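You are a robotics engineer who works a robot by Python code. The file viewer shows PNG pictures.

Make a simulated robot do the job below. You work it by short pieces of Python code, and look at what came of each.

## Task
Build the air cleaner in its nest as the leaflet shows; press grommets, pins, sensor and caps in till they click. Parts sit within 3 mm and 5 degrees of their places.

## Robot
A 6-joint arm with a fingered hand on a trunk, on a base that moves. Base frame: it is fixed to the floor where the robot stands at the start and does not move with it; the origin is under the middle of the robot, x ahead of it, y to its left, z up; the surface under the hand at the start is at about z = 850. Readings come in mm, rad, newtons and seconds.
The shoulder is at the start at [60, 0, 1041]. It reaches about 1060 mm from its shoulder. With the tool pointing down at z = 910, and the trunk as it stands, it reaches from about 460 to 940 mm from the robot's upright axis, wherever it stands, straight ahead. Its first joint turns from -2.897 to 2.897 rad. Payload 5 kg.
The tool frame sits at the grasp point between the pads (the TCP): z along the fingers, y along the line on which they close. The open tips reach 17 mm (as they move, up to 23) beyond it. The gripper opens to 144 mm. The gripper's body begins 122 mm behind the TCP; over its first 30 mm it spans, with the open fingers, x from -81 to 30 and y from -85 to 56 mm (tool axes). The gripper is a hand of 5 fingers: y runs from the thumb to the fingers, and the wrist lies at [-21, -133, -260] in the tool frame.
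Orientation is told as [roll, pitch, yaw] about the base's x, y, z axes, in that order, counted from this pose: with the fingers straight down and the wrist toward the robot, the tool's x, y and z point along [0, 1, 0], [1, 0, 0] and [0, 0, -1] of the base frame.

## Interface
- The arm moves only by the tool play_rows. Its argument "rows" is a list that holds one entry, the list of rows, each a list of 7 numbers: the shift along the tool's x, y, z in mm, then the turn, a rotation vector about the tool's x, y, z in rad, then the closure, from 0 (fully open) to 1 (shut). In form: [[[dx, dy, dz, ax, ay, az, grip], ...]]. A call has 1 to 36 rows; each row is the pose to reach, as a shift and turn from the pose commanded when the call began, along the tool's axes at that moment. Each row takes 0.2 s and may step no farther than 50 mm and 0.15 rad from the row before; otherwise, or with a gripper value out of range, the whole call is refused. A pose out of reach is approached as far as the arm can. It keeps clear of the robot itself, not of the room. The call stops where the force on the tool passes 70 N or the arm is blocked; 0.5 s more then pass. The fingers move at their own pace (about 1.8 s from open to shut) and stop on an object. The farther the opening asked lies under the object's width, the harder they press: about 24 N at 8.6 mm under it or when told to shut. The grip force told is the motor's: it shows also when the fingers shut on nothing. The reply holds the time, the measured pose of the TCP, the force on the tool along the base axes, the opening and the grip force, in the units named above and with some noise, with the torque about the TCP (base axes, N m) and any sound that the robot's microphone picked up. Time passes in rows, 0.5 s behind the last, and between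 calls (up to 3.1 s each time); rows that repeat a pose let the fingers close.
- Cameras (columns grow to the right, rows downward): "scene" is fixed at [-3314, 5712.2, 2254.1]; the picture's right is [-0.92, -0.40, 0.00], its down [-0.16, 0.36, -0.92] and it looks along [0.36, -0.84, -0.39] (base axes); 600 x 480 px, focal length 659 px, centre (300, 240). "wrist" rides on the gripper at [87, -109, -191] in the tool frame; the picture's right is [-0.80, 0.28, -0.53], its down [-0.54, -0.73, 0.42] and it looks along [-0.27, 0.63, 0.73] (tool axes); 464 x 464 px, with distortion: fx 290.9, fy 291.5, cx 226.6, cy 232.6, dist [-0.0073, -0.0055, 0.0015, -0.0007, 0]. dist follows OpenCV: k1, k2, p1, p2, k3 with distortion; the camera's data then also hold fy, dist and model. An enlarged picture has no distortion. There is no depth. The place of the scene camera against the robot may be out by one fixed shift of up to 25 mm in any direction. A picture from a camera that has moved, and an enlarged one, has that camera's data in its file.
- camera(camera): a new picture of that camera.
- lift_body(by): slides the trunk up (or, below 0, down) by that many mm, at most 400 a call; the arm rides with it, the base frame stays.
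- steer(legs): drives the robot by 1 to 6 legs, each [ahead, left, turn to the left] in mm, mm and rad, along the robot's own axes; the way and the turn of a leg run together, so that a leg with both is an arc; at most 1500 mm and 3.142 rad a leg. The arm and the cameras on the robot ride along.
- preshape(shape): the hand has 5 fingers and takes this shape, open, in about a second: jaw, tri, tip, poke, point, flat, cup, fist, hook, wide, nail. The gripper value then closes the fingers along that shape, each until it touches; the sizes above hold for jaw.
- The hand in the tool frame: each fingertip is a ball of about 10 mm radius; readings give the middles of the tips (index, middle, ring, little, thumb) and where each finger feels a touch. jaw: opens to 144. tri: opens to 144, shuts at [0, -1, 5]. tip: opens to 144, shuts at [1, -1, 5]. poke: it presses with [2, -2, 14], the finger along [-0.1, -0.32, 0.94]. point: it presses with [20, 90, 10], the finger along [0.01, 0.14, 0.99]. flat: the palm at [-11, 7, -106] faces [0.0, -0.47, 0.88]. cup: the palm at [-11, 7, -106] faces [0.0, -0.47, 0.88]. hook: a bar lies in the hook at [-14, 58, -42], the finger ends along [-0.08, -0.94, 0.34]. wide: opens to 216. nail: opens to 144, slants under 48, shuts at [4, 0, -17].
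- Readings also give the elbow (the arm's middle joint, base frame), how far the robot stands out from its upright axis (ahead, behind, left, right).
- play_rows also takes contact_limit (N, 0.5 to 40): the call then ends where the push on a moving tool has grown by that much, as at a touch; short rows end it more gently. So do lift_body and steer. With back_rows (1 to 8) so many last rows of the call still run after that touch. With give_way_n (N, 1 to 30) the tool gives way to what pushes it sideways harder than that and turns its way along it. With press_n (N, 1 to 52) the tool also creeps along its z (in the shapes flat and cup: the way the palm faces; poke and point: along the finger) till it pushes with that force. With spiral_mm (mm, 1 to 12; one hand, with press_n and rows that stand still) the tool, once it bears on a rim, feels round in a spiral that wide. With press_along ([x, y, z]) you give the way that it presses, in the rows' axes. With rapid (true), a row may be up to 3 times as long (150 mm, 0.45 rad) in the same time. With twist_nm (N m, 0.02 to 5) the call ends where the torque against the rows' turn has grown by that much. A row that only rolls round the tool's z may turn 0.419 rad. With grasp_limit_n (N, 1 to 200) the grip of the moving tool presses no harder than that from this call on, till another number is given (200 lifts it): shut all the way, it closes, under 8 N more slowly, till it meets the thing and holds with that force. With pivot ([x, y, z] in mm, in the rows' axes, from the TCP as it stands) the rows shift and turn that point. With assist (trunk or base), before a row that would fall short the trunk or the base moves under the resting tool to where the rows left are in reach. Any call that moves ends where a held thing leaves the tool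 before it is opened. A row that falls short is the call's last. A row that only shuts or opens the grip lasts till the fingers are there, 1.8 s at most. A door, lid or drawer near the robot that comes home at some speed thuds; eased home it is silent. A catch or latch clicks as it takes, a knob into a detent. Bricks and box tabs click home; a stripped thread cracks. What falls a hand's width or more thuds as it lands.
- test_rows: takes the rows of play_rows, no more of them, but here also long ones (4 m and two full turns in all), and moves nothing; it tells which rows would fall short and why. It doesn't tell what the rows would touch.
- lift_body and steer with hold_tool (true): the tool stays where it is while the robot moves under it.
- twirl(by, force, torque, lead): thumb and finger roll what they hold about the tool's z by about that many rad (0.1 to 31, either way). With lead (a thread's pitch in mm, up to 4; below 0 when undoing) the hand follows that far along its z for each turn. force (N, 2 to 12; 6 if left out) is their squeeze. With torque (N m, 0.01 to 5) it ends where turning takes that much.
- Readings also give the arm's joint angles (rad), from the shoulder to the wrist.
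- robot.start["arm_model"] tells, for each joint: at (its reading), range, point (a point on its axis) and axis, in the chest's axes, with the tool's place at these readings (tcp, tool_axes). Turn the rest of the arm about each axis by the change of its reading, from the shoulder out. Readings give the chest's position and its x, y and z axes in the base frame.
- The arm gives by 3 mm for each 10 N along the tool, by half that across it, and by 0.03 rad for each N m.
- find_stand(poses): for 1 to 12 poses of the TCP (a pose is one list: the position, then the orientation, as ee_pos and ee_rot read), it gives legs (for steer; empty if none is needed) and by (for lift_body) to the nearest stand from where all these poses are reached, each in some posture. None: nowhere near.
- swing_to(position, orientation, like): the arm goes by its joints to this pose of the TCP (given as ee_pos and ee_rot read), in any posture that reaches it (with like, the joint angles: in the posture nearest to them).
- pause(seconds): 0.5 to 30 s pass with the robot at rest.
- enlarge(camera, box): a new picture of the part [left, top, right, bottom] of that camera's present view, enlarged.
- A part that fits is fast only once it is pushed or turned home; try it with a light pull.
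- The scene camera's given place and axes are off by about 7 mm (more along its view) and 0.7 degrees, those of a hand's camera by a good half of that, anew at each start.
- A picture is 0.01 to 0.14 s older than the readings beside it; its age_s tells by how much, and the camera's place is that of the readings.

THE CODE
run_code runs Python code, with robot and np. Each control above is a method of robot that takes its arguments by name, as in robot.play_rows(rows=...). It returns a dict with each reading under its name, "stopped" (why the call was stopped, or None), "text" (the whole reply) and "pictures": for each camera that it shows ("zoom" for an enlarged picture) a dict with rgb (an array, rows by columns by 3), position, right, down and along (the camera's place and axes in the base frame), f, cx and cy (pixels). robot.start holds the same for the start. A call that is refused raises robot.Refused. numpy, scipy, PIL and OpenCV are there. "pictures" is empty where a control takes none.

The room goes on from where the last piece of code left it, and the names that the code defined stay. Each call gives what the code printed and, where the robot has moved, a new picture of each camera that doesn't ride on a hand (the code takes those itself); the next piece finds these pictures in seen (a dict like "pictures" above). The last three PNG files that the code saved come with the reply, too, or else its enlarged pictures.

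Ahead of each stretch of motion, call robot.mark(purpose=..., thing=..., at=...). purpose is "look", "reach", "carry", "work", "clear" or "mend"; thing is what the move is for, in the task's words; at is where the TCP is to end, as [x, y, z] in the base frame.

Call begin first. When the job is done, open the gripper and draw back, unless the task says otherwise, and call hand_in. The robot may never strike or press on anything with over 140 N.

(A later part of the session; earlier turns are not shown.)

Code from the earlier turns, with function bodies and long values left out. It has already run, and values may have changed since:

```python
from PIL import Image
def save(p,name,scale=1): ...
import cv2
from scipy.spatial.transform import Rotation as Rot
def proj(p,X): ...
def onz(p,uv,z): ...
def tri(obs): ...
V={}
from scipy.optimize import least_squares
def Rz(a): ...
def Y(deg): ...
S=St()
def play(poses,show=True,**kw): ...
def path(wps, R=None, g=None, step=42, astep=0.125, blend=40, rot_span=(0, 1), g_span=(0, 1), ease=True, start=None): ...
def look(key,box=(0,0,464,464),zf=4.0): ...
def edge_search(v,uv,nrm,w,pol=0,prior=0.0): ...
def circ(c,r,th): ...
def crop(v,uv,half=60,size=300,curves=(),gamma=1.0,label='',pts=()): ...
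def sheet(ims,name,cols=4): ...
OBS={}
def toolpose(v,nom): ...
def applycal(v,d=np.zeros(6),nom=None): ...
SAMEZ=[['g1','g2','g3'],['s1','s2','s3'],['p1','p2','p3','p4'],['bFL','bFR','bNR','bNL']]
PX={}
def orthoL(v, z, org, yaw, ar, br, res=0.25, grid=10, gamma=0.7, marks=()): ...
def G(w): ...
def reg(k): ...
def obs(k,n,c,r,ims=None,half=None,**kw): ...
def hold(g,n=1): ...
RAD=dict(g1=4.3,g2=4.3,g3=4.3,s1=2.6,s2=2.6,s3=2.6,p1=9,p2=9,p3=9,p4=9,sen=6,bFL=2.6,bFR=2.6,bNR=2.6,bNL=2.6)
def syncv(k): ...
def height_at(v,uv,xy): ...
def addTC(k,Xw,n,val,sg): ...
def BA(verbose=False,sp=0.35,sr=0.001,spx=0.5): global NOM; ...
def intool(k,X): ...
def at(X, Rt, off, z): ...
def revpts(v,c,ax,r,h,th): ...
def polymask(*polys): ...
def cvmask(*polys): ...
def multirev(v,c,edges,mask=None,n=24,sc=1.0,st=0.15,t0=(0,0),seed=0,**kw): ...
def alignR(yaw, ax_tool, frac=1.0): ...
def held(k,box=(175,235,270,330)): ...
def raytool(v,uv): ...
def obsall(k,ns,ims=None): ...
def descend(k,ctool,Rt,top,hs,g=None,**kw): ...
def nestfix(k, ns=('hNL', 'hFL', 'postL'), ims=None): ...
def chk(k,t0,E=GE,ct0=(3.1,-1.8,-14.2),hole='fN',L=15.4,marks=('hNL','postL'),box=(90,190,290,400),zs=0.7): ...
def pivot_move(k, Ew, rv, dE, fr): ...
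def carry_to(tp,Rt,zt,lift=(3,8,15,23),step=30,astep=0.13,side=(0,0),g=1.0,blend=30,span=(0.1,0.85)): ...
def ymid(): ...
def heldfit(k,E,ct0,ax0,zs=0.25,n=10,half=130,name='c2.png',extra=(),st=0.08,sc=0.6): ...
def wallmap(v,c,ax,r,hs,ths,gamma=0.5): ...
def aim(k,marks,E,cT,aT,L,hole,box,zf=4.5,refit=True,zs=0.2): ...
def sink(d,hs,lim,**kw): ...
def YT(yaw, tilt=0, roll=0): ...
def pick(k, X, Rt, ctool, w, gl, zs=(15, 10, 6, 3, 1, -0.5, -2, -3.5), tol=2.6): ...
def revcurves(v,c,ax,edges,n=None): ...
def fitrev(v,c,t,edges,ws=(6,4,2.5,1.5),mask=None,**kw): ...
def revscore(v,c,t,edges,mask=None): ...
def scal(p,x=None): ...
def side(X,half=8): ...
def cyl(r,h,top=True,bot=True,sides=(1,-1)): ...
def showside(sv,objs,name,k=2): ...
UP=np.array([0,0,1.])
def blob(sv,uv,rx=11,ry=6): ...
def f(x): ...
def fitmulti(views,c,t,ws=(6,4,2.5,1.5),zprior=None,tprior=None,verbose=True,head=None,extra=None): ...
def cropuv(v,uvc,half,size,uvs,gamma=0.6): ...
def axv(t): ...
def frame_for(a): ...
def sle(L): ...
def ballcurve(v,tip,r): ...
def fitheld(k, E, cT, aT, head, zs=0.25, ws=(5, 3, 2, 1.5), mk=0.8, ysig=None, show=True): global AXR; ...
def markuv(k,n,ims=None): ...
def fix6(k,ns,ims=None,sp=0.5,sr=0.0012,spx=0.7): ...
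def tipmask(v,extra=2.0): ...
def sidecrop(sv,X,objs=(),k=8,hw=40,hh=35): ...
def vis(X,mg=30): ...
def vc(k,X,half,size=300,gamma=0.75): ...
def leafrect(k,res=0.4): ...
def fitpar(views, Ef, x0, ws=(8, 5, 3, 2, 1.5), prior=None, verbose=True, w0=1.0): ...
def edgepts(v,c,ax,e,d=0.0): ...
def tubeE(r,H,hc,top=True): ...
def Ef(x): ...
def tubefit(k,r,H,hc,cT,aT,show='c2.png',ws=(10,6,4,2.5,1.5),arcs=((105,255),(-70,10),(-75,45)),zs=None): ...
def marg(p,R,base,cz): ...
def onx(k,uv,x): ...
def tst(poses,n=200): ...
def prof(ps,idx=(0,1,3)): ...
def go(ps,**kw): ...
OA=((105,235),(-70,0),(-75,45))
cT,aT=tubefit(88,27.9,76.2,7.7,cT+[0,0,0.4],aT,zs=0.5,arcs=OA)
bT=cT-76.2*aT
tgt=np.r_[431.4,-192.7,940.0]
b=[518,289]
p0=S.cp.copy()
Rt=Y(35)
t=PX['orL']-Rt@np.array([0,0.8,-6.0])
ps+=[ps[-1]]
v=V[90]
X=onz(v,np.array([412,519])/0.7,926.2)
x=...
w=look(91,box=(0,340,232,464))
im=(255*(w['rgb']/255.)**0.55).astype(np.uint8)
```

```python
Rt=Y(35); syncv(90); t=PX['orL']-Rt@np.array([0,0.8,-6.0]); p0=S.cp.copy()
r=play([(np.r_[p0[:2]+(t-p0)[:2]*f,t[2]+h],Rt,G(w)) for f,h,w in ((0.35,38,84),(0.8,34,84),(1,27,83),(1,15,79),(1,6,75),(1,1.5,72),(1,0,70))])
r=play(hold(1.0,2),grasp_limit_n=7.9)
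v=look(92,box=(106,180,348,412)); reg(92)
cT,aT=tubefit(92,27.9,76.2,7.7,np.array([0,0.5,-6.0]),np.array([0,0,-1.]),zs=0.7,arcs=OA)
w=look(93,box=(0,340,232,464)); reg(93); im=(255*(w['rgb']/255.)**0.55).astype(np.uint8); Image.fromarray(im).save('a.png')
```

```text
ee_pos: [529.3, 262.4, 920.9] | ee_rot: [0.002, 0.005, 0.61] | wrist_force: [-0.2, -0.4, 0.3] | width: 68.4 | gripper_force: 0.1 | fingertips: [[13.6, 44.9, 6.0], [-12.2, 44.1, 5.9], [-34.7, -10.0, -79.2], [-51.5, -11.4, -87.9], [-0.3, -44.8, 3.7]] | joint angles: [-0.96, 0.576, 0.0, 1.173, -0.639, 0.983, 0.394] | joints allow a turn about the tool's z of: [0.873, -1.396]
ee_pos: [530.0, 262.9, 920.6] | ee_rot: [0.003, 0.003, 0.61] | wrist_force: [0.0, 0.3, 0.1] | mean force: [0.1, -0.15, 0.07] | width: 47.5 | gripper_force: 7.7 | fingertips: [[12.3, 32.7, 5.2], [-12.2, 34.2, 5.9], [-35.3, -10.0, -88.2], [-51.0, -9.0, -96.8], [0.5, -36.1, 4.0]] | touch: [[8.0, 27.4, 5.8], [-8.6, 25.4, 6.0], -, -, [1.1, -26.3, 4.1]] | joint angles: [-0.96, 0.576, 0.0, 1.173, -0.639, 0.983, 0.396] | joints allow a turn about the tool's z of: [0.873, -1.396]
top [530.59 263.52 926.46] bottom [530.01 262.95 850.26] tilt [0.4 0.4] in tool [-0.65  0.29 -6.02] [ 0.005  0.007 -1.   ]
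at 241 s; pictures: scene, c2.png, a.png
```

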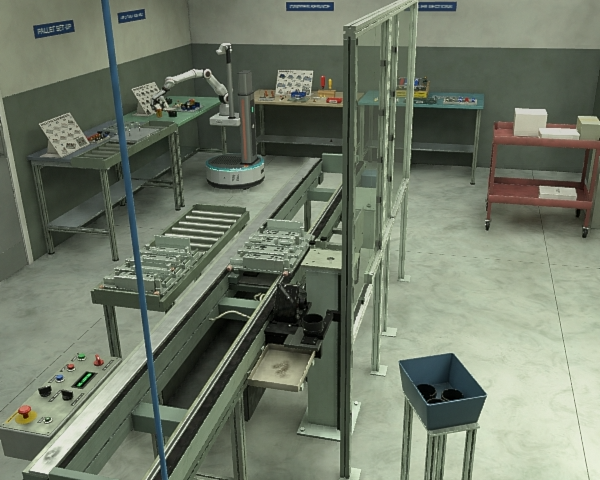

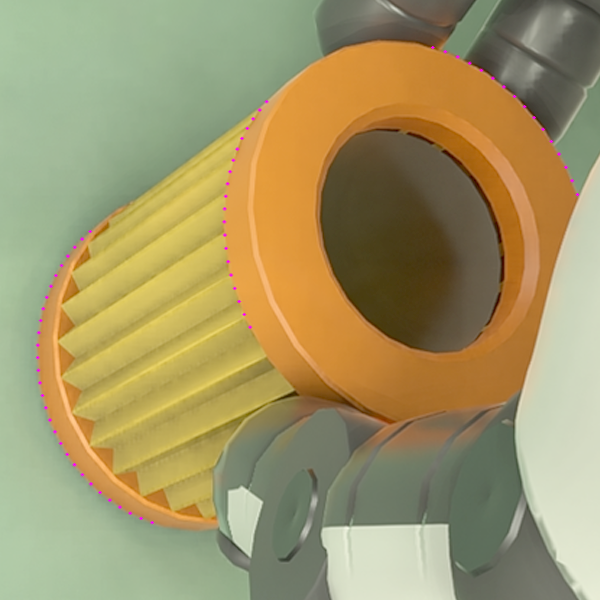

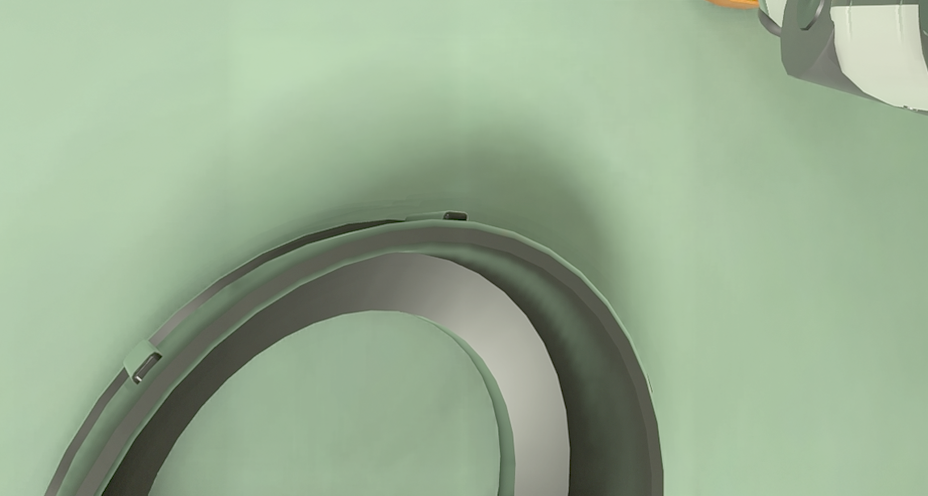

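```python
Rt=alignR(-5,aT); bT=cT-76.2*aT
tp=np.r_[420.2,-109.6,958]-Rt@bT
robot.mark(purpose='carry',thing='outer filter',at=[float(tp[0]),float(tp[1]),936.])
syncv(92); p0=S.cp.copy(); up=[(p0+[0,0,h],S.cR,1.0) for h in (4,12,26)]
ps=up+path([p0+[-5,-20,75],np.r_[tp[:2]+[30,110],tp[2]+4],tp],R=Rt,step=42,blend=60,rot_span=(0.1,0.85),start=up[-1]); ps+=[ps[-1]]
r=go(ps)
v=look(94,box=(56,130,348,432)); reg(94); save(v,'a.png',0.7)
fix6(94,['hNL','t1','t2','t3','u1'],sp=1,sr=0.002)
xl=fitpar([(v,None)],lambda x:[((x[0],x[1],939.96),UP,[('C',15.9,-73.7,-75,75,30)])],[420.2,-109.6],ws=(8,6,4,2,1.5))
cT,aT=tubefit(94,27.9,76.2,7.7,cT,aT,zs=0.5,arcs=OA)
```

```text
ee_pos: [422.0, -107.7, 1027.9] | ee_rot: [0.007, -0.009, -0.085] | wrist_force: [-0.4, 0.1, -1.0] | width: 47.5 | gripper_force: 7.6 | fingertips: [[13.3, 32.6, 6.1], [-12.2, 34.2, 5.9], [-34.7, -6.3, -92.9], [-52.2, -7.0, -101.1], [0.5, -36.1, 4.0]] | touch: [[9.0, 26.9, 5.4], [-8.7, 26.4, 5.7], -, -, [1.6, -26.9, 4.9]] | joint angles: [-0.956, -0.4, 0.0, 2.054, -1.061, 1.494, 0.869] | joints allow a turn about the tool's z of: [1.571, -2.793]
16 rows; off [ 2.   1.2 -0.3]
fix [-1.18 -0.51  0.27] [-0.0006 -0.0007 -0.0014] px [[-0.2, 0.4], [0.5, 0.4], [-0.2, -0.7], [-0.2, -0.7], [0.3, 0.3]]
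par [ 419.97 -109.7 ] med 0.01
top [ 420.91 -109.32 1034.23] bottom [ 421.01 -109.3   958.03] tilt [-0.1 -0. ] in tool [-0.54  0.33 -5.98] [ 0.007  0.008 -1.   ]
at 245 s; pictures: scene, a.png, c2.png
```

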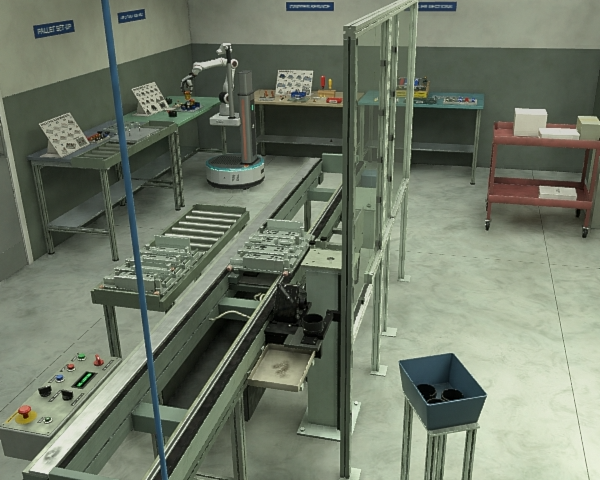

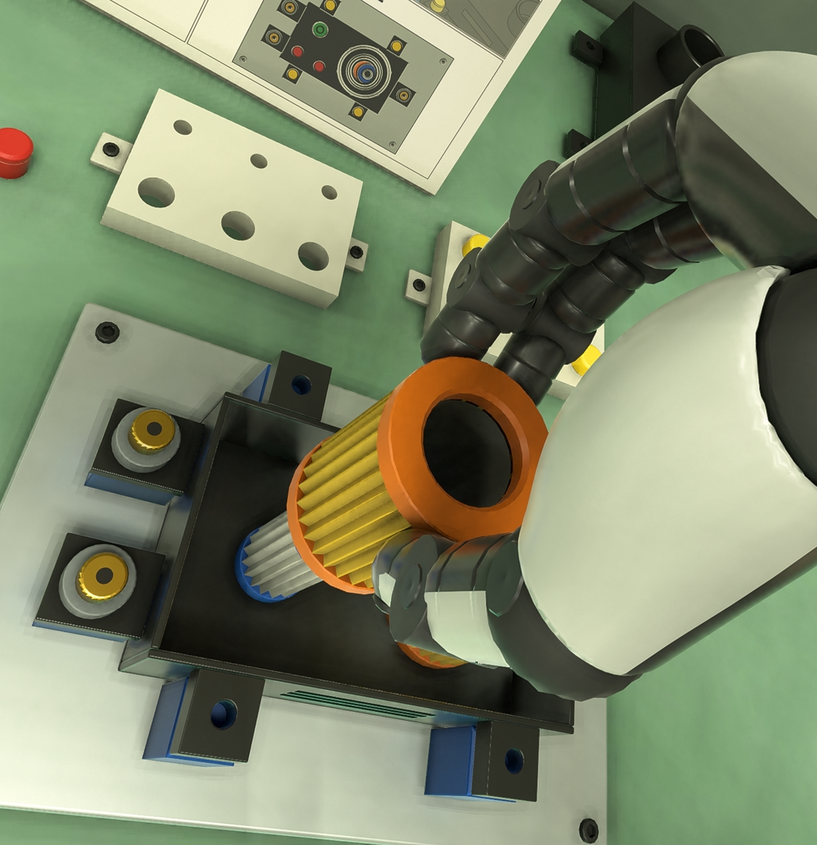

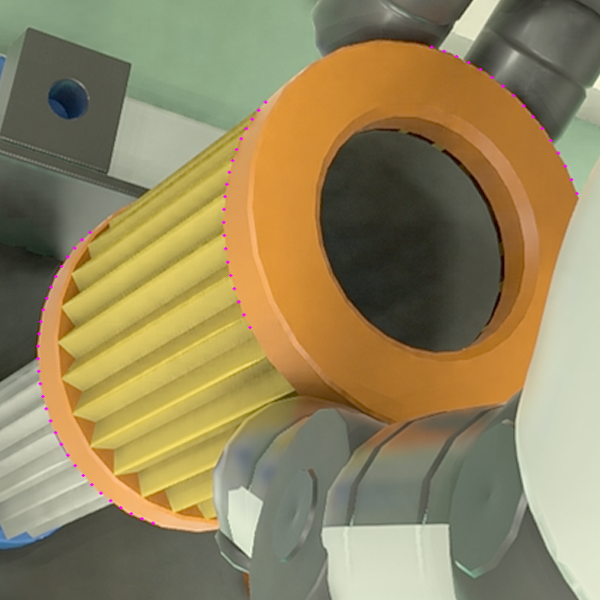

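```python
bT=cT-76.2*aT; Rt=alignR(-5,aT); tgt=np.r_[420.1,-109.65,940.0]
r=descend(94,bT,Rt,tgt,(12,7,3,-1,-5,-10,-20,-30,-40,-50,-60,-67,-72,-75,-77,-79),contact_limit=4)
v=look(95,box=(56,130,348,432)); reg(95); fix6(95,['hNL','hFL','t3'],sp=1,sr=0.002); save(v,'a.png',0.6)
c_,a_=tubefit(95,27.9,76.2,7.7,cT,aT,zs=0.5,arcs=OA,show=None)
```

```text
ee_pos: [420.9, -109.4, 934.7] | ee_rot: [0.007, -0.009, -0.087] | wrist_force: [0.0, 0.1, 0.2] | width: 48.0 | gripper_force: 8.2 | fingertips: [[13.3, 32.6, 6.1], [-11.3, 32.1, 5.2], [-34.7, -6.3, -92.9], [-52.2, -7.0, -101.1], [0.5, -36.1, 4.0]] | touch: [[8.4, 26.0, 6.3], [-9.1, 26.1, 5.2], -, -, [0.8, -27.1, 3.8]] | joint angles: [-0.958, -0.372, 0.0, 2.258, -1.04, 1.265, 1.108] | joints allow a turn about the tool's z of: [2.967, -0.698] | stopped in row 16: the force on the tool changed by as much as was asked; the commanded pose now lies on the row's line, as far along as the tool got
from seat [  1.03  -0.36 -75.52]
fix [-0.71  0.26  0.37] [ 0.0001 -0.0002  0.0003] px [[0.0, 0.1], [-0.1, -0.1], [0.0, -0.0]]
top [ 420.12 -110.05  941.2 ] bottom [ 420.05 -110.12  865.  ] tilt [0.1 0.1] in tool [-0.69  0.17 -6.06] [ 0.009  0.01  -1.   ]
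at 250 s; pictures: scene, a.png
```

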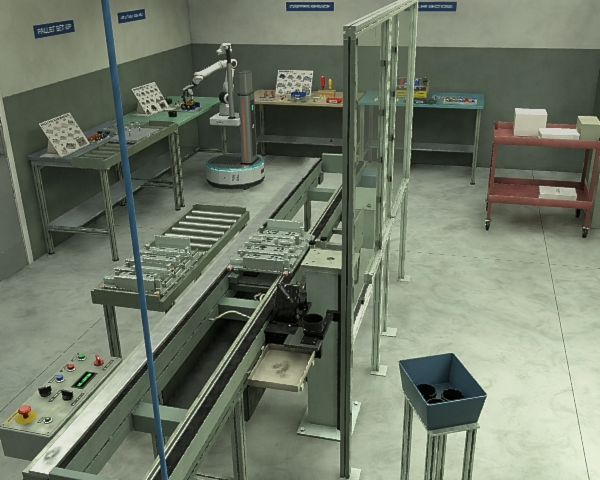

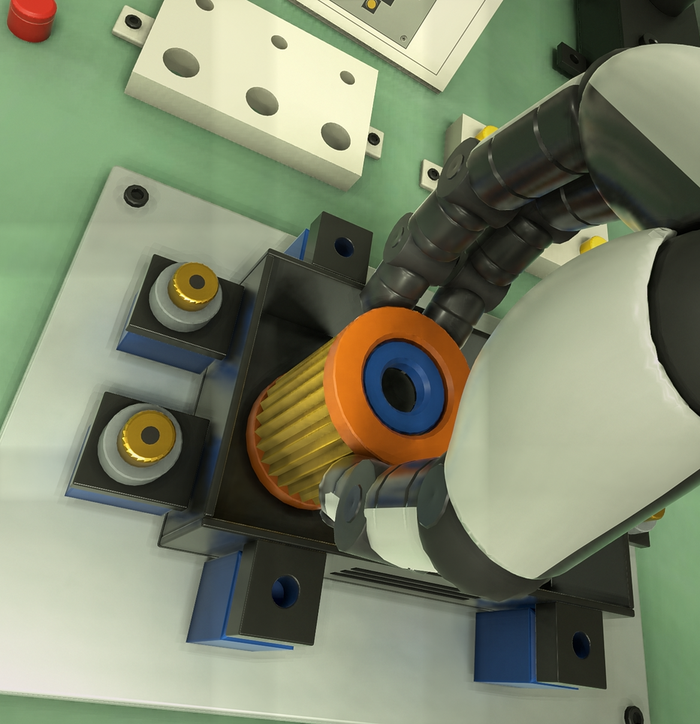

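```python
print(vis((800,-270,905)),vis((804,-355,861)))
v=V[80]; applycal(v); c0=np.array([270,350])/0.55; sc=660/1100
def P80(x,y): return c0+(np.array([x,y])-550)*sc
ims=[]; est={}
for n,(uv,z,r_) in dict(cFL=((194,599),861,4.4),cFR=((470,256),861,4.4),cNL=((797,923),861,4.4),cNR=((958,561),861,4.4),cboss=((469,561),906,6),cspig=((792,270),928,21.3),n1=((702,739),912,4),n2=((790,607),912,4)).items():
    est[n]=onz(v,P80(*uv),z); print(n,est[n].round(1))
for n,uv in dict(c1=(220,624),c2=(629,96),c3=(1014,355),c4=(757,905)).items(): print(n,onz(v,P80(*uv),901).round(1))
for n,uv in dict(b1=(182,762),b4=(678,1013)).items(): print(n,onz(v,P80(*uv),855).round(1))
def cc(k,size=520,half=None):
    v=V[k]; X=np.array([850,-286,885.]); h=half or 125*v['f']/np.linalg.norm(X-v['position']); return crop(v,proj(v,X)[0],h,size,(),0.5,str(k))
sheet([cc(k) for k in (0,1,2,87,77,74)],'a.png',3)
```

```text
[(0, 699, [965.0, 628.0]), (1, 683, [988.0, 374.0]), (2, 488, [393.0, 218.0]), (4, 589, [1389.0, 739.0]), (5, 574, [1470.0, 693.0]), (6, 579, [1385.0, 883.0]), (35, 649, [1663.0, 1026.0]), (41, 697, [927.0, 382.0]), (77, 584, [828.0, 122.0]), (78, 556, [922.0, 48.0]), (79, 557, [922.0, 47.0]), (80, 386, [441.0, 648.0]), (83, 624, [1113.0, 303.0]), (87, 497, [639.0, 162.0]), (94, 634, [949.0, 196.0]), (95, 593, [1089.0, 80.0])] [(0, 747, [1033.0, 749.0]), (1, 708, [1055.0, 538.0]), (2, 485, [557.0, 489.0]), (4, 645, [1430.0, 894.0]), (5, 629, [1500.0, 863.0]), (6, 643, [1427.0, 1025.0]), (35, 705, [1681.0, 1189.0]), (41, 752, [852.0, 528.0]), (42, 750, [906.0, 509.0]), (43, 749, [717.0, 363.0]), (44, 749, [720.0, 360.0]), (45, 748, [719.0, 358.0]), (66, 574, [865.0, 135.0]), (68, 572, [877.0, 128.0]), (70, 567, [893.0, 118.0]), (72, 569, [890.0, 120.0]), (74, 536, [201.0, 112.0]),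 (77, 638, [889.0, 266.0]), (78, 609, [974.0, 213.0]), (79, 609, [975.0, 212.0]), (80, 419, [636.0, 864.0]), (87, 541, [738.0, 330.0]), (88, 636, [668.0, 52.0]), (94, 697, [1007.0, 313.0])]
cFL [ 792.9 -229.   861. ]
cFR [ 913.  -216.5  861. ]
cNL [ 806.1 -355.4  861. ]
cNR [ 926.5 -342.7  861. ]
cboss [ 801.  -269.4  906. ]
cspig [ 894.8 -281.6  928. ]
n1 [ 791.8 -320.2  912. ]
n2 [ 831.8 -319.1  912. ]
c1 [ 763.6 -246.7  901. ]
c2 [ 942.5 -227.4  901. ]
c3 [ 953.3 -326.3  901. ]
c4 [ 775.2 -344.7  901. ]
b1 [ 764.8 -245.9  855. ]
b4 [ 775.4 -345.1  855. ]
at 250 s; pictures: a.png
```

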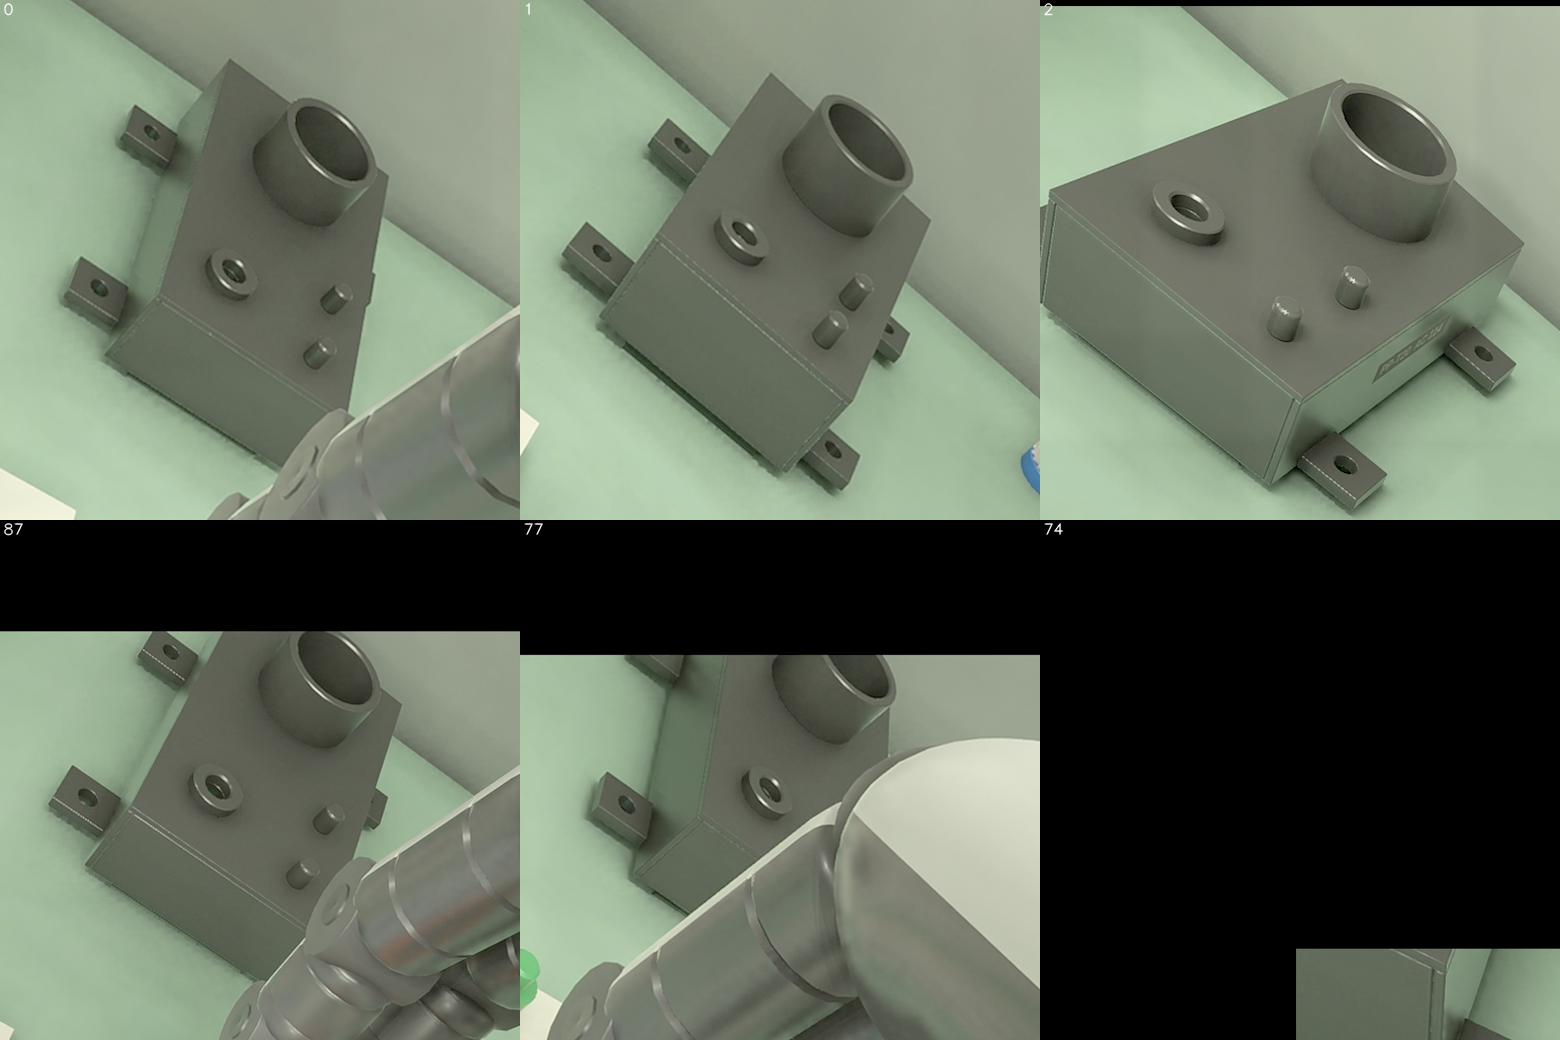

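```python
for n in ('boss','spig','lugNR'):
    for kk in [q for q in OBS if q[1]==n]: OBS.pop(kk)
for n in est: PX[n]=est[n].copy()
RAD.update(cFL=4.4,cFR=4.4,cNL=4.4,cNR=4.4,cboss=6.0,cspig=21.3,n1=3.5,n2=3.5)
L={80:['cFL','cFR','cNL','cNR','cboss','cspig'],0:['cFL','cFR','cboss','cspig'],1:['cFL','cFR','cNL','cboss','cspig'],2:['cNL','cNR','cboss','cspig'],87:['cFL','cFR','cboss'],77:['cFL','cboss']}
ims=[]
for k,ns in L.items():
    for n in ns: obs(k,n,PX[n],RAD[n],ims,ws=(6,3,2))
sheet(ims,'a.png',8)
for n in L[80]:
    print(n,[np.round(q,2) for q in tri([(V[k],OBS[k,n]) for k in L if (k,n) in OBS])])
```

```text
cFL [array([ 792.07, -229.39,  862.02]), array([0.39, 0.42, 0.21, 0.49, 0.48])]
cFR [array([ 911.75, -216.97,  861.94]), array([0.17, 0.32, 0.23, 0.67])]
cNL [array([ 804.4 , -355.2 ,  862.46]), array([0.16, 0.05, 0.19])]
cNR [array([ 924.19, -342.74,  862.4 ]), array([0.18, 0.18])]
cboss [array([ 800.31, -269.89,  906.62]), array([0.33, 0.52, 0.25, 0.29, 0.54, 0.63])]
cspig [array([ 893.37, -282.63,  929.04]), array([0.18, 0.11, 0.11, 0.05])]
at 250 s; pictures: a.png
```

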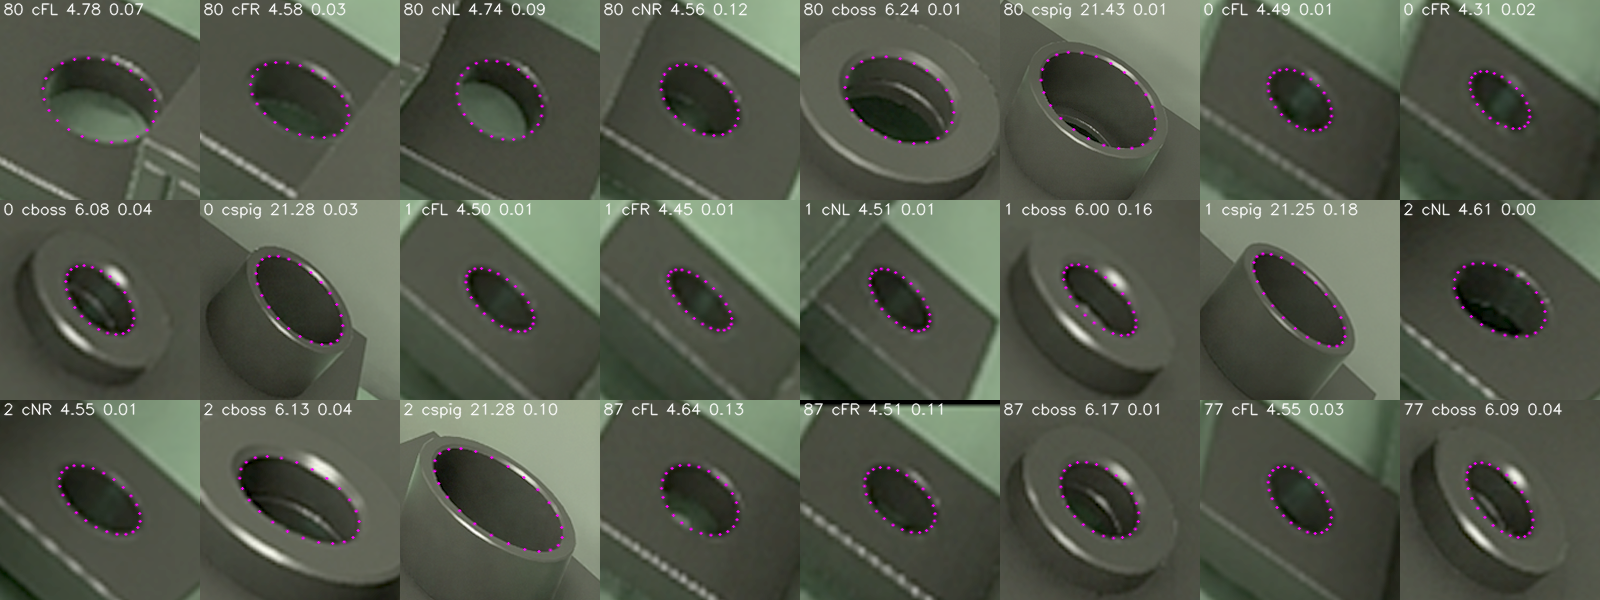

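```python
for n in L[80]: PX[n]=tri([(V[k],OBS[k,n]) for k in L if (k,n) in OBS])[0]
SAMEZ.append(['cFL','cFR','cNL','cNR'])
BA(sp=0.6,sr=0.0015)
Q=np.array([PX[n] for n in ('cFL','cFR','cNL','cNR')]); CC0=Q.mean(0)
da=(Q[0]+Q[1]-Q[2]-Q[3])/2; db=(Q[0]+Q[2]-Q[1]-Q[3])/2; print(np.linalg.norm(da),np.linalg.norm(db))
cy=(np.arctan2(da[1],da[0])+np.arctan2(-db[0],db[1]))/2; CR0=Rz(cy); print(CC0,np.degrees(cy))
CM={n:(CR0.T@(PX[n]-CC0)).round(2) for n in L[80]}; print(CM)
v=V[80]
for z in (901,902): print([ (CR0.T@(onz(v,P80(*uv),z)-CC0)).round(1).tolist() for uv in ((220,624),(629,96),(1014,355),(757,905))])
for n,uv,xy in (('b1',(182,762),(50,90)),('b4',(678,1013),(-50,90))): print(n,height_at(v,P80(*uv),CC0+CR0@[xy[0],xy[1],0]))
# nipples
ims=[]
x=fitpar([(V[80],None),(V[2],None)],lambda x:[((x[0+2*i],x[1+2*i],x[4]),UP,[('C',x[5]-0.6,0,130,230,12),('C',x[5],x[6]-x[4],-70,70,16),('L',x[5],-2,-8,1),('L',x[5],-2,-8,-1)]) for i in (0,1)],[*est['n1'][:2]-0.8,*est['n2'][:2]-0.8,912.8,4.6,901.6],ws=(5,4,3,2,1.5))
for k,u in zip((80,2),fitpar.used): ims.append(cropuv(V[k],proj(V[k],[812,-320,907])[0],90,500,u,0.5))
sheet(ims,'a.png',2)
CM['n1']=(CR0.T@(np.array([x[0],x[1],x[4]])-CC0)).round(2); CM['n2']=(CR0.T@(np.array([x[2],x[3],x[4]])-CC0)).round(2); print(CM['n1'],CM['n2'])
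v=V[77]; Image.fromarray(crop(v,proj(v,[765,-250,855])[0],60,500,(),0.45)).save('b.png')
```

```text
mount [-0.13 -3.88 -2.32] [-0.0062 -0.0012  0.0059] sd [0.28 0.31 0.44] rms px 0.15 TC [ 0.7 -1.2  0.1 -0.4  1.1] last view [-0.21  0.17 -0.25] [ 0.      0.0005 -0.0006]
126.32873755041851 120.41835959446377
[ 858.26652169 -286.23203307  862.08258554] 95.93836999093624
{'cFL': array([63.19, 60.22,  0.  ]), 'cFR': array([ 6.314e+01, -6.015e+01, -2.000e-02]), 'cNL': array([-6.311e+01,  6.020e+01,  1.000e-02]), 'cNR': array([-63.22, -60.27,   0.  ]), 'cboss': array([22.01, 56.01, 44.47]), 'cspig': array([ -0.11, -35.99,  66.68])}
[[49.2, 89.9, 38.9], [49.7, -90.0, 38.9], [-49.8, -90.3, 38.9], [-49.6, 88.6, 38.9]]
[[49.0, 90.6, 39.9], [49.4, -88.7, 39.9], [-49.7, -89.0, 39.9], [-49.4, 89.3, 39.9]]
b1 (np.float64(857.0087826427823), np.float64(0.6065318825410975))
b4 (np.float64(857.5124122113184), np.float64(0.3600785072364157))
par [ 790.87 -320.82  830.96 -319.42  913.65    4.58  901.3 ] med 0.27
[-27.43  70.61  51.56] [-30.18  30.6   51.56]
at 250 s; pictures: a.png, b.png
```

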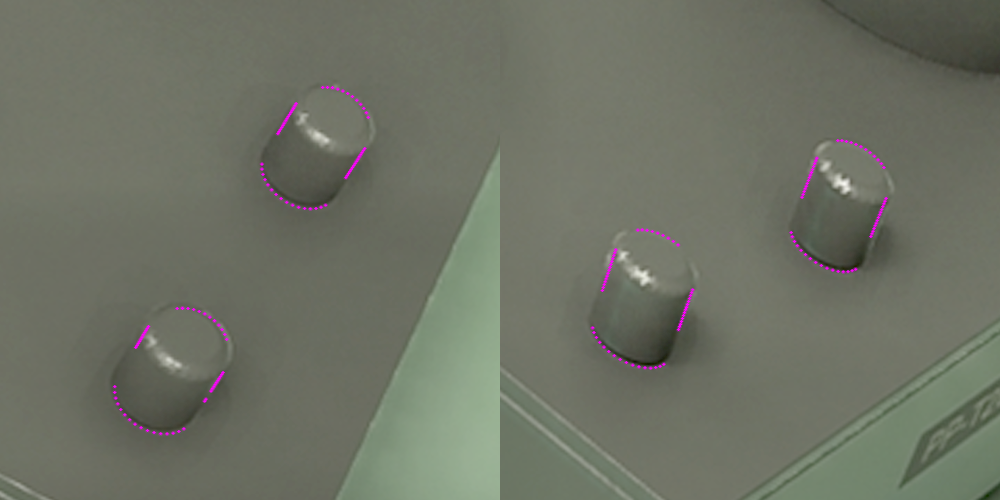

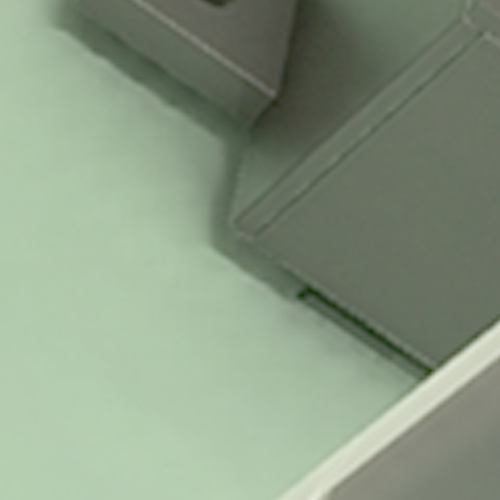

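```python
robot.mark(purpose='clear',thing='outer filter',at=[421,-110,990])
v=V[95]; fix6(95,['hNL','hFL','t3'],sp=1,sr=0.002); syncv(95); p0=S.cp.copy()
CY=np.degrees(cy); Rg=YT(CY,0,12); CT0=CC0+CR0@np.array([0,-3,39.-8])   # TCP at the grip, 8 mm under the cover's top
st=[(p0,S.cR,G(68))]*2+[(p0+[0,0,h],S.cR,G(w)) for h,w in ((8,70),(24,72))]
ps=path([p0+[3,-2,62],np.array([600,-250,1000.]),np.array([790,-295,975.]),CT0+[0,0,42]],R=Rg,g=G(128),step=44,astep=0.13,blend=50,rot_span=(0.12,0.9),g_span=(0.3,0.85),start=st[-1]); ps+=[ps[-1]]
tx=tst(st+ps+[(CT0,Rg,G(120))]); print(len(ps),tx); assert tx.startswith('every')
r=play(st,show=False)
robot.mark(purpose='reach',thing='cover',at=[float(q) for q in CT0.round()])
r=go(ps)
v=look(96,box=(56,110,368,442)); reg(96); Image.fromarray((255*(v['rgb']/255.)**0.7).astype(np.uint8)).resize((998,1062)).save('a.png')
```

```text
fix [-0.7   0.25  0.37] [ 0.     -0.0001  0.0002] px [[0.0, 0.1], [-0.0, -0.2], [0.0, -0.0]]
20 every row is in reach
ee_pos: [862.0, -286.4, 935.2] | ee_rot: [-0.206, 0.005, 1.676] | wrist_force: [-0.7, 0.9, -0.3] | width: 128.8 | gripper_force: 0.0 | fingertips: [[13.0, 74.9, 5.9], [-12.4, 74.3, 5.8], [-34.9, -10.2, -78.9], [-52.6, -11.9, -88.4], [0.1, -75.7, 4.0]] | joint angles: [0.166, 0.86, 0.0, 0.674, 0.082, 1.84, -2.367] | joints allow a turn about the tool's z of: [1.222, 0.0]
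20 rows; off [ 0.7 -0.5  0.1]
at 257 s; pictures: scene, a.png
```

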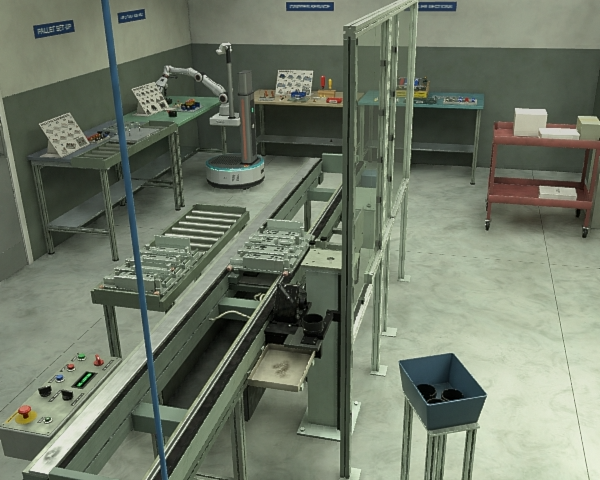

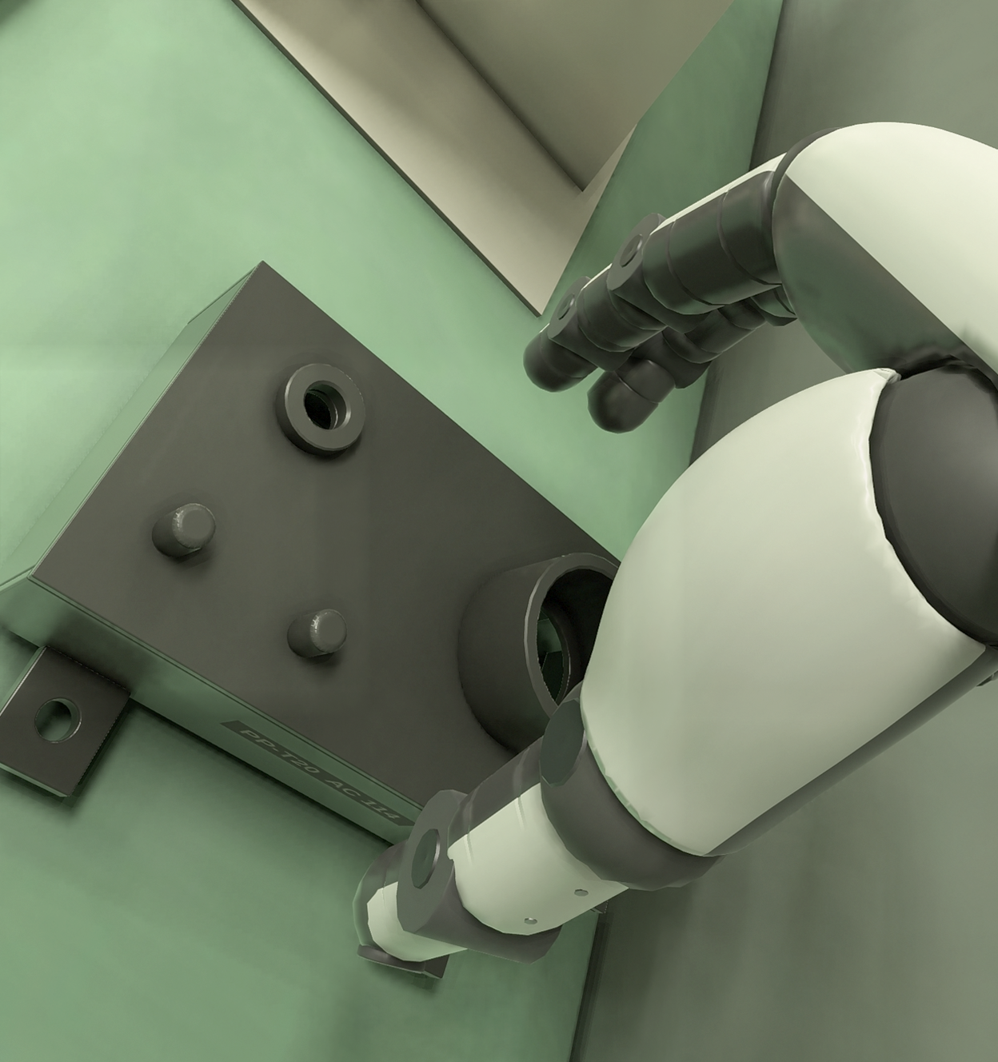

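```python
def seg(a,b,n=None):
    a=np.array(a,float);b=np.array(b,float); n=n or max(4,int(np.linalg.norm(b-a)/2)); t=np.linspace(0,1,n)[:,None]; P=a+(b-a)*t; return P,P+(b-a)/np.linalg.norm(b-a)*0.1
def arc(c,r,a0,a1,n=None):
    n=n or max(8,int(abs(a1-a0)/360*2*np.pi*r*1.2)); th=np.radians(np.linspace(a0,a1,n,endpoint=abs(a1-a0)<360)); return circ(np.array(c,float),r,th),circ(np.array(c,float),r,th+0.01)
def fitrigid(v,curves,p,R,ws=(7,4,2.5,1.5),mask=None,prior=None,show=None,verbose=True,sc=1.0):
    P=np.vstack([c[0] for c in curves.values()]); T=np.vstack([c[1] for c in curves.values()]); idx=np.concatenate([[i]*len(c[0]) for i,c in enumerate(curves.values())])
    x=np.zeros(6); pr=lambda x,Q:proj(v,Q@(Rot.from_rotvec(x[3:]).as_matrix()@R).T+p+x[:3])
    for w in ws:
        uv=pr(x,P); tg=pr(x,T)-uv; nr=np.c_[-tg[:,1],tg[:,0]]; nr/=np.linalg.norm(nr,axis=1)[:,None]
        E,M=edge_search(v,uv,nr,w,0,0.5); ok=M>1.5
        if mask is not None: ok&=~mask(uv)
        def f(y):
            e=((pr(y,P)-E)*nr).sum(1)[ok]; e=e/np.sqrt(np.sqrt(1+(e/0.5)**2))
            return np.r_[e,prior(y)] if prior else e
        s=least_squares(f,x,x_scale=[1,1,1,.01,.01,.01]); x=s.x
    res=((pr(x,P)-E)*nr).sum(1); fitrigid.used=pr(x,P)[ok]; fitrigid.sd=np.sqrt(np.diag(np.linalg.pinv(s.jac.T@s.jac)))
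    Rn=Rot.from_rotvec(x[3:]).as_matrix()@R
    if verbose:
        print('pose',(p+x[:3]).round(2),np.degrees(Rot.from_matrix(Rn).as_euler('xyz')).round(2),'sd',fitrigid.sd[:3].round(2),np.degrees(fitrigid.sd[3:]).round(2))
        print('   res',{n:(round(float(np.median(res[ok&(idx==i)])),1) if (ok&(idx==i)).any() else None) for i,n in enumerate(curves)})
    if show:
        im=(255*(v['rgb']/255.)**0.55).astype(np.uint8); im=cv2.resize(im,None,fx=sc,fy=sc,interpolation=cv2.INTER_CUBIC)
        for q in fitrigid.used*sc-0.5: cv2.circle(im,(int(q[0]*16),int(q[1]*16)),14,(255,0,255),-1,cv2.LINE_AA,4)
        lo=np.maximum(fitrigid.used.min(0)*sc-50,0).astype(int); hi=(fitrigid.used.max(0)*sc+50).astype(int)
        Image.fromarray(im[lo[1]:hi[1],lo[0]:hi[0]]).save(show)
    return p+x[:3],Rn
v=look(96,box=(36,150,308,442)); reg(96); ims=[]
fix6(96,['cNL','cboss'],ims,sp=1,sr=0.0015); print(intool(96,CT0))
sheet(ims,'b.png',2)
im=orthoL(v,CC0[2]+39.2,CC0,CY,(-60,60),(-30,100),res=0.15,grid=10,gamma=0.55); Image.fromarray(im).save('a.png')
im=orthoL(v,CC0[2],CC0,CY,(-85,-40),(35,85),res=0.1,grid=5,gamma=0.55); Image.fromarray(im).save('c.png')
```

```text
fix [0.14 0.57 0.26] [ 0.0004  0.0007 -0.0014] px [[-0.6, -0.5], [0.7, 0.5]]
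[ 9.38  0.66 41.6 ]
at 257 s; pictures: b.png, a.png, c.png
```

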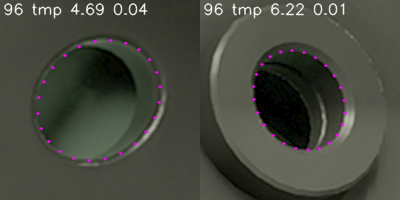

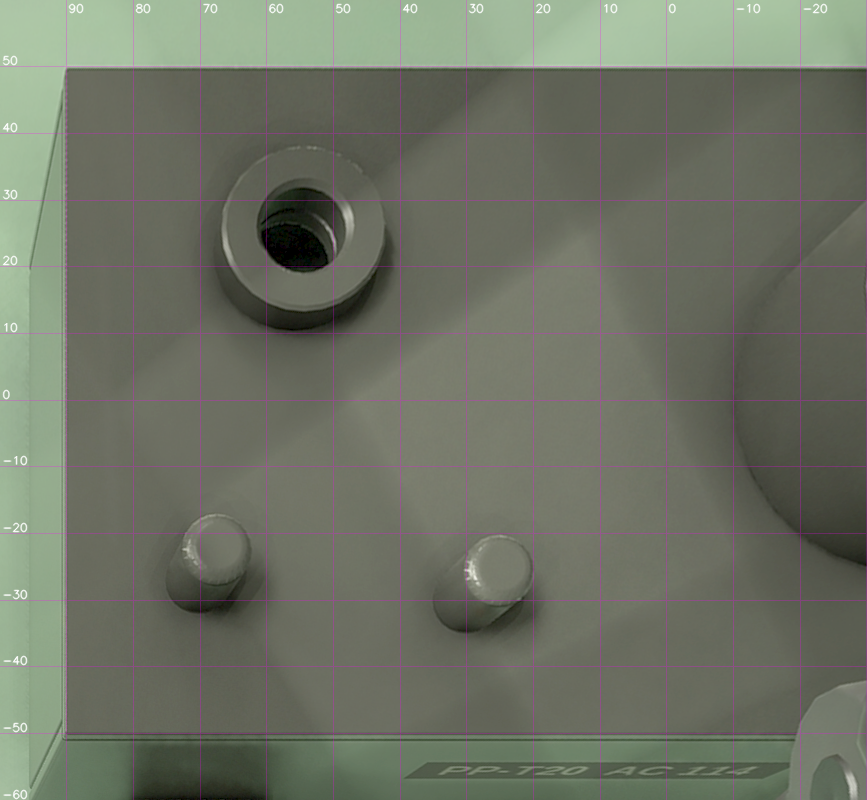

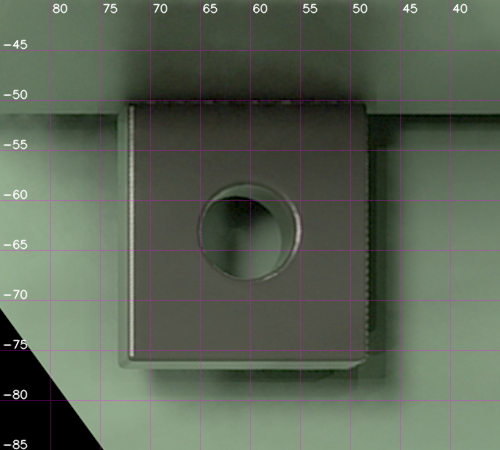

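```python
CM['n1']=np.array([-27.2,70.3,51.3]); CM['n2']=np.array([-30.0,30.3,51.3])
COV=dict(far=seg((49.9,0,39.2),(49.9,86,39.2)),left=seg((-46,90,39.2),(46,90,39.2)),near=seg((-50,0,39.2),(-50,86,39.2)),boss=arc(CM['cboss'],6.2,0,360),bossb=arc([22,56,39.2],12,100,210),
 n1=arc([-27.2,70.3,39.2],4.8,80,210),n2=arc([-30,30.3,39.2],4.8,70,200),hole=arc([-63.17,60.2,0],4.65,0,360),lugo=seg((-76,50,0),(-76,70,0)),lugr=seg((-53,48.2,0),(-74,48.2,0)),spb=arc([0,-36,39.2],26,70,150))
pc,Rc=fitrigid(V[96],COV,CC0,CR0,show='a.png',sc=0.9)
syncv(96); CT=pc+Rc@np.array([0,-3,31.2]); Rg=Rc@CR0.T@YT(CY,0,12) if False else YT(np.degrees(Rot.from_matrix(Rc).as_euler('xyz')[2]),0,12)
CT=CT-Rg@np.array([0,-0.7,0])
r=play([(CT+[0,0,h],Rg,G(w)) for h,w in ((34,127),(22,125),(10,121),(3,117),(0,114),(0,114))])
v=look(97,box=(16,150,308,452)); reg(97)
pc,Rc=fitrigid(v,COV,pc,Rc,show='b.png',sc=0.8); p,Rt=v['tool']; print(Rt.T@(pc+Rc@[0,-3,31.2]-p),np.degrees(Rot.from_matrix(Rt.T@Rc@YT(0,0,12)).as_rotvec()))
```

```text
pose [ 858.1  -286.28  862.16] [ 0.1  -0.15 96.07] sd [0.06 0.07 0.08] [0.05 0.07 0.04]
   res {'far': 0.1, 'left': 0.0, 'near': 0.3, 'boss': 0.0, 'bossb': 0.5, 'n1': 0.5, 'n2': 0.0, 'hole': 0.3, 'lugo': -0.1, 'lugr': 0.1, 'spb': -0.0}
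ee_pos: [861.7, -286.0, 892.6] | ee_rot: [-0.215, 0.002, 1.673] | wrist_force: [0.1, 1.1, -0.4] | width: 115.4 | gripper_force: 0.0 | fingertips: [[11.5, 65.6, 5.9], [-11.6, 65.8, 5.9], [-35.2, -10.0, -79.4], [-52.2, -12.4, -87.1], [0.4, -67.3, 5.1]] | joint angles: [0.166, 0.829, 0.0, 0.831, 0.159, 1.7, -2.386] | joints allow a turn about the tool's z of: [1.222, -0.175]
pose [ 857.94 -287.32  861.71] [-2.000e-02  1.100e-01  9.596e+01] sd [0.05 0.06 0.06] [0.04 0.05 0.04]
   res {'far': -0.0, 'left': 0.0, 'near': -0.2, 'boss': 0.0, 'bossb': -0.0, 'n1': 0.2, 'n2': -0.3, 'hole': -0.0, 'lugo': 0.0, 'lugr': -0.3, 'spb': -0.0}
[ 0.1499639  -0.05011495 -0.18650626] [-0.04345742  0.23833273 -0.11353677]
at 259 s; pictures: scene, a.png, b.png
```

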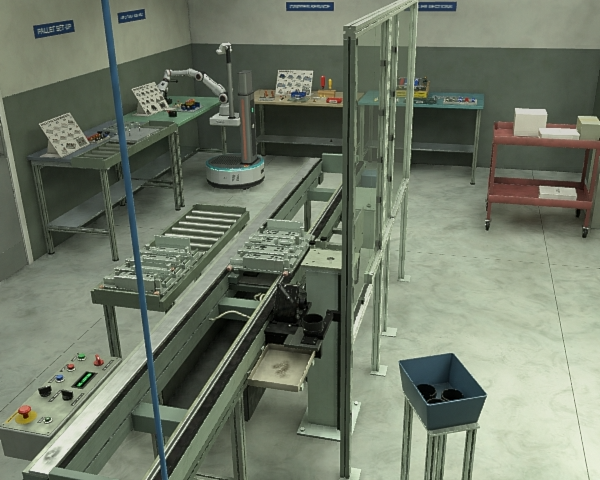

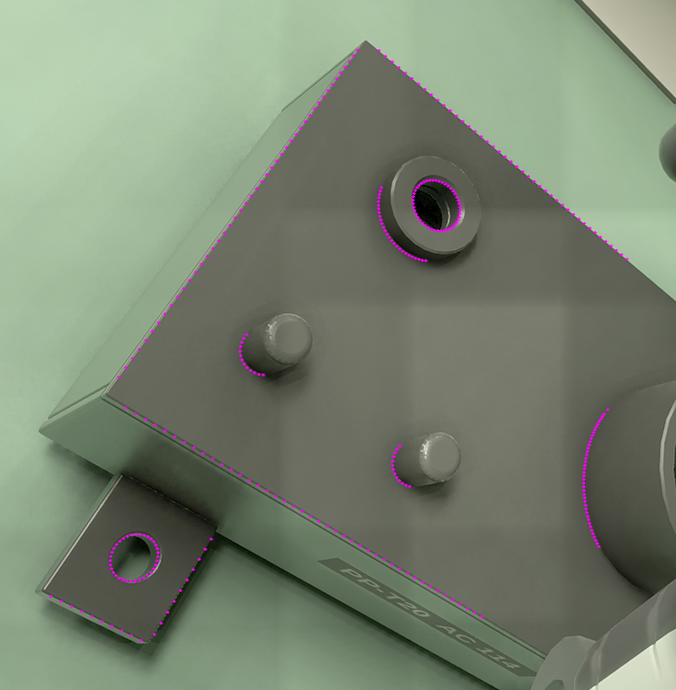

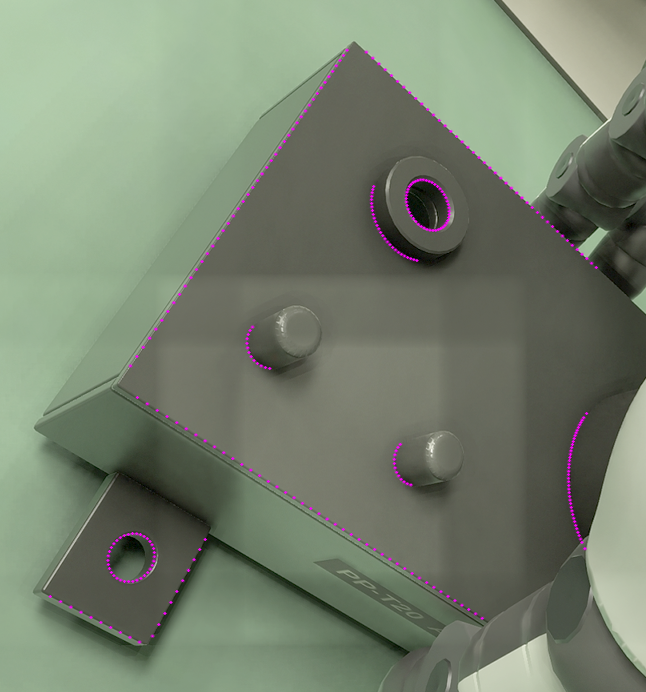

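```python
r=play(hold(1.0,2),grasp_limit_n=16)
robot.mark(purpose='carry',thing='cover',at=[425.,-154.,948.])
p0=S.cp.copy(); r=play([(p0+[0,0,h],S.cR,1.0) for h in (3,9,18,22,22)])
v=look(98,box=(16,150,308,452)); reg(98); p,Rt=v['tool']
pT=V[97]['tool'][1].T@(pc-V[97]['tool'][0]); RT=V[97]['tool'][1].T@Rc
pc2,Rc2=fitrigid(v,COV,p+Rt@pT,Rt@RT,ws=(12,7,4,2.5,1.5),show='b.png',sc=0.8)
print((Rt.T@(pc2-p)-pT).round(2),np.degrees(Rot.from_matrix(Rt.T@Rc2@RT.T).as_rotvec()).round(2))
pT=Rt.T@(pc2-p); RT=Rt.T@Rc2
```

```text
ee_pos: [861.8, -286.2, 892.4] | ee_rot: [-0.215, 0.004, 1.673] | wrist_force: [0.8, -0.5, -1.0] | mean force: [-0.3, -0.16, -0.24] | width: 96.1 | gripper_force: 16.5 | fingertips: [[12.4, 57.0, 6.5], [-11.6, 57.1, 5.2], [-35.6, -9.2, -81.8], [-50.7, -10.3, -91.2], [0.5, -59.1, 4.8]] | touch: [[12.5, 49.4, 6.2], [-11.8, 48.8, 4.8], -, -, [0.1, -51.6, 4.9]] | joint angles: [0.168, 0.831, 0.0, 0.831, 0.157, 1.7, -2.386] | joints allow a turn about the tool's z of: [1.222, -0.175]
ee_pos: [860.8, -285.6, 915.3] | ee_rot: [-0.215, 0.002, 1.673] | wrist_force: [0.9, 1.1, -2.4] | width: 93.9 | gripper_force: 15.8 | fingertips: [[12.4, 57.0, 6.5], [-11.6, 57.1, 5.2], [-36.1, -6.8, -92.9], [-52.5, -6.9, -100.4], [-0.6, -58.4, 4.3]] | touch: [[12.3, 48.9, 5.9], [-11.6, 48.6, 5.7], -, -, [-0.1, -50.8, 3.8]] | joint angles: [0.166, 0.834, 0.0, 0.768, 0.127, 1.758, -2.375] | joints allow a turn about the tool's z of: [1.222, -0.175]
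pose [ 858.69 -287.27  884.14] [-8.00e-02  1.90e-01  9.58e+01] sd [0.05 0.06 0.06] [0.04 0.05 0.03]
   res {'far': -0.0, 'left': -0.0, 'near': -0.1, 'boss': -0.0, 'bossb': -0.0, 'n1': -0.0, 'n2': -0.3, 'hole': -0.3, 'lugo': 0.4, 'lugr': -0.0, 'spb': -0.0}
[ 0.29 -0.83 -0.23] [ 0.14 -0.05  0.16]
at 261 s; pictures: scene, b.png
```

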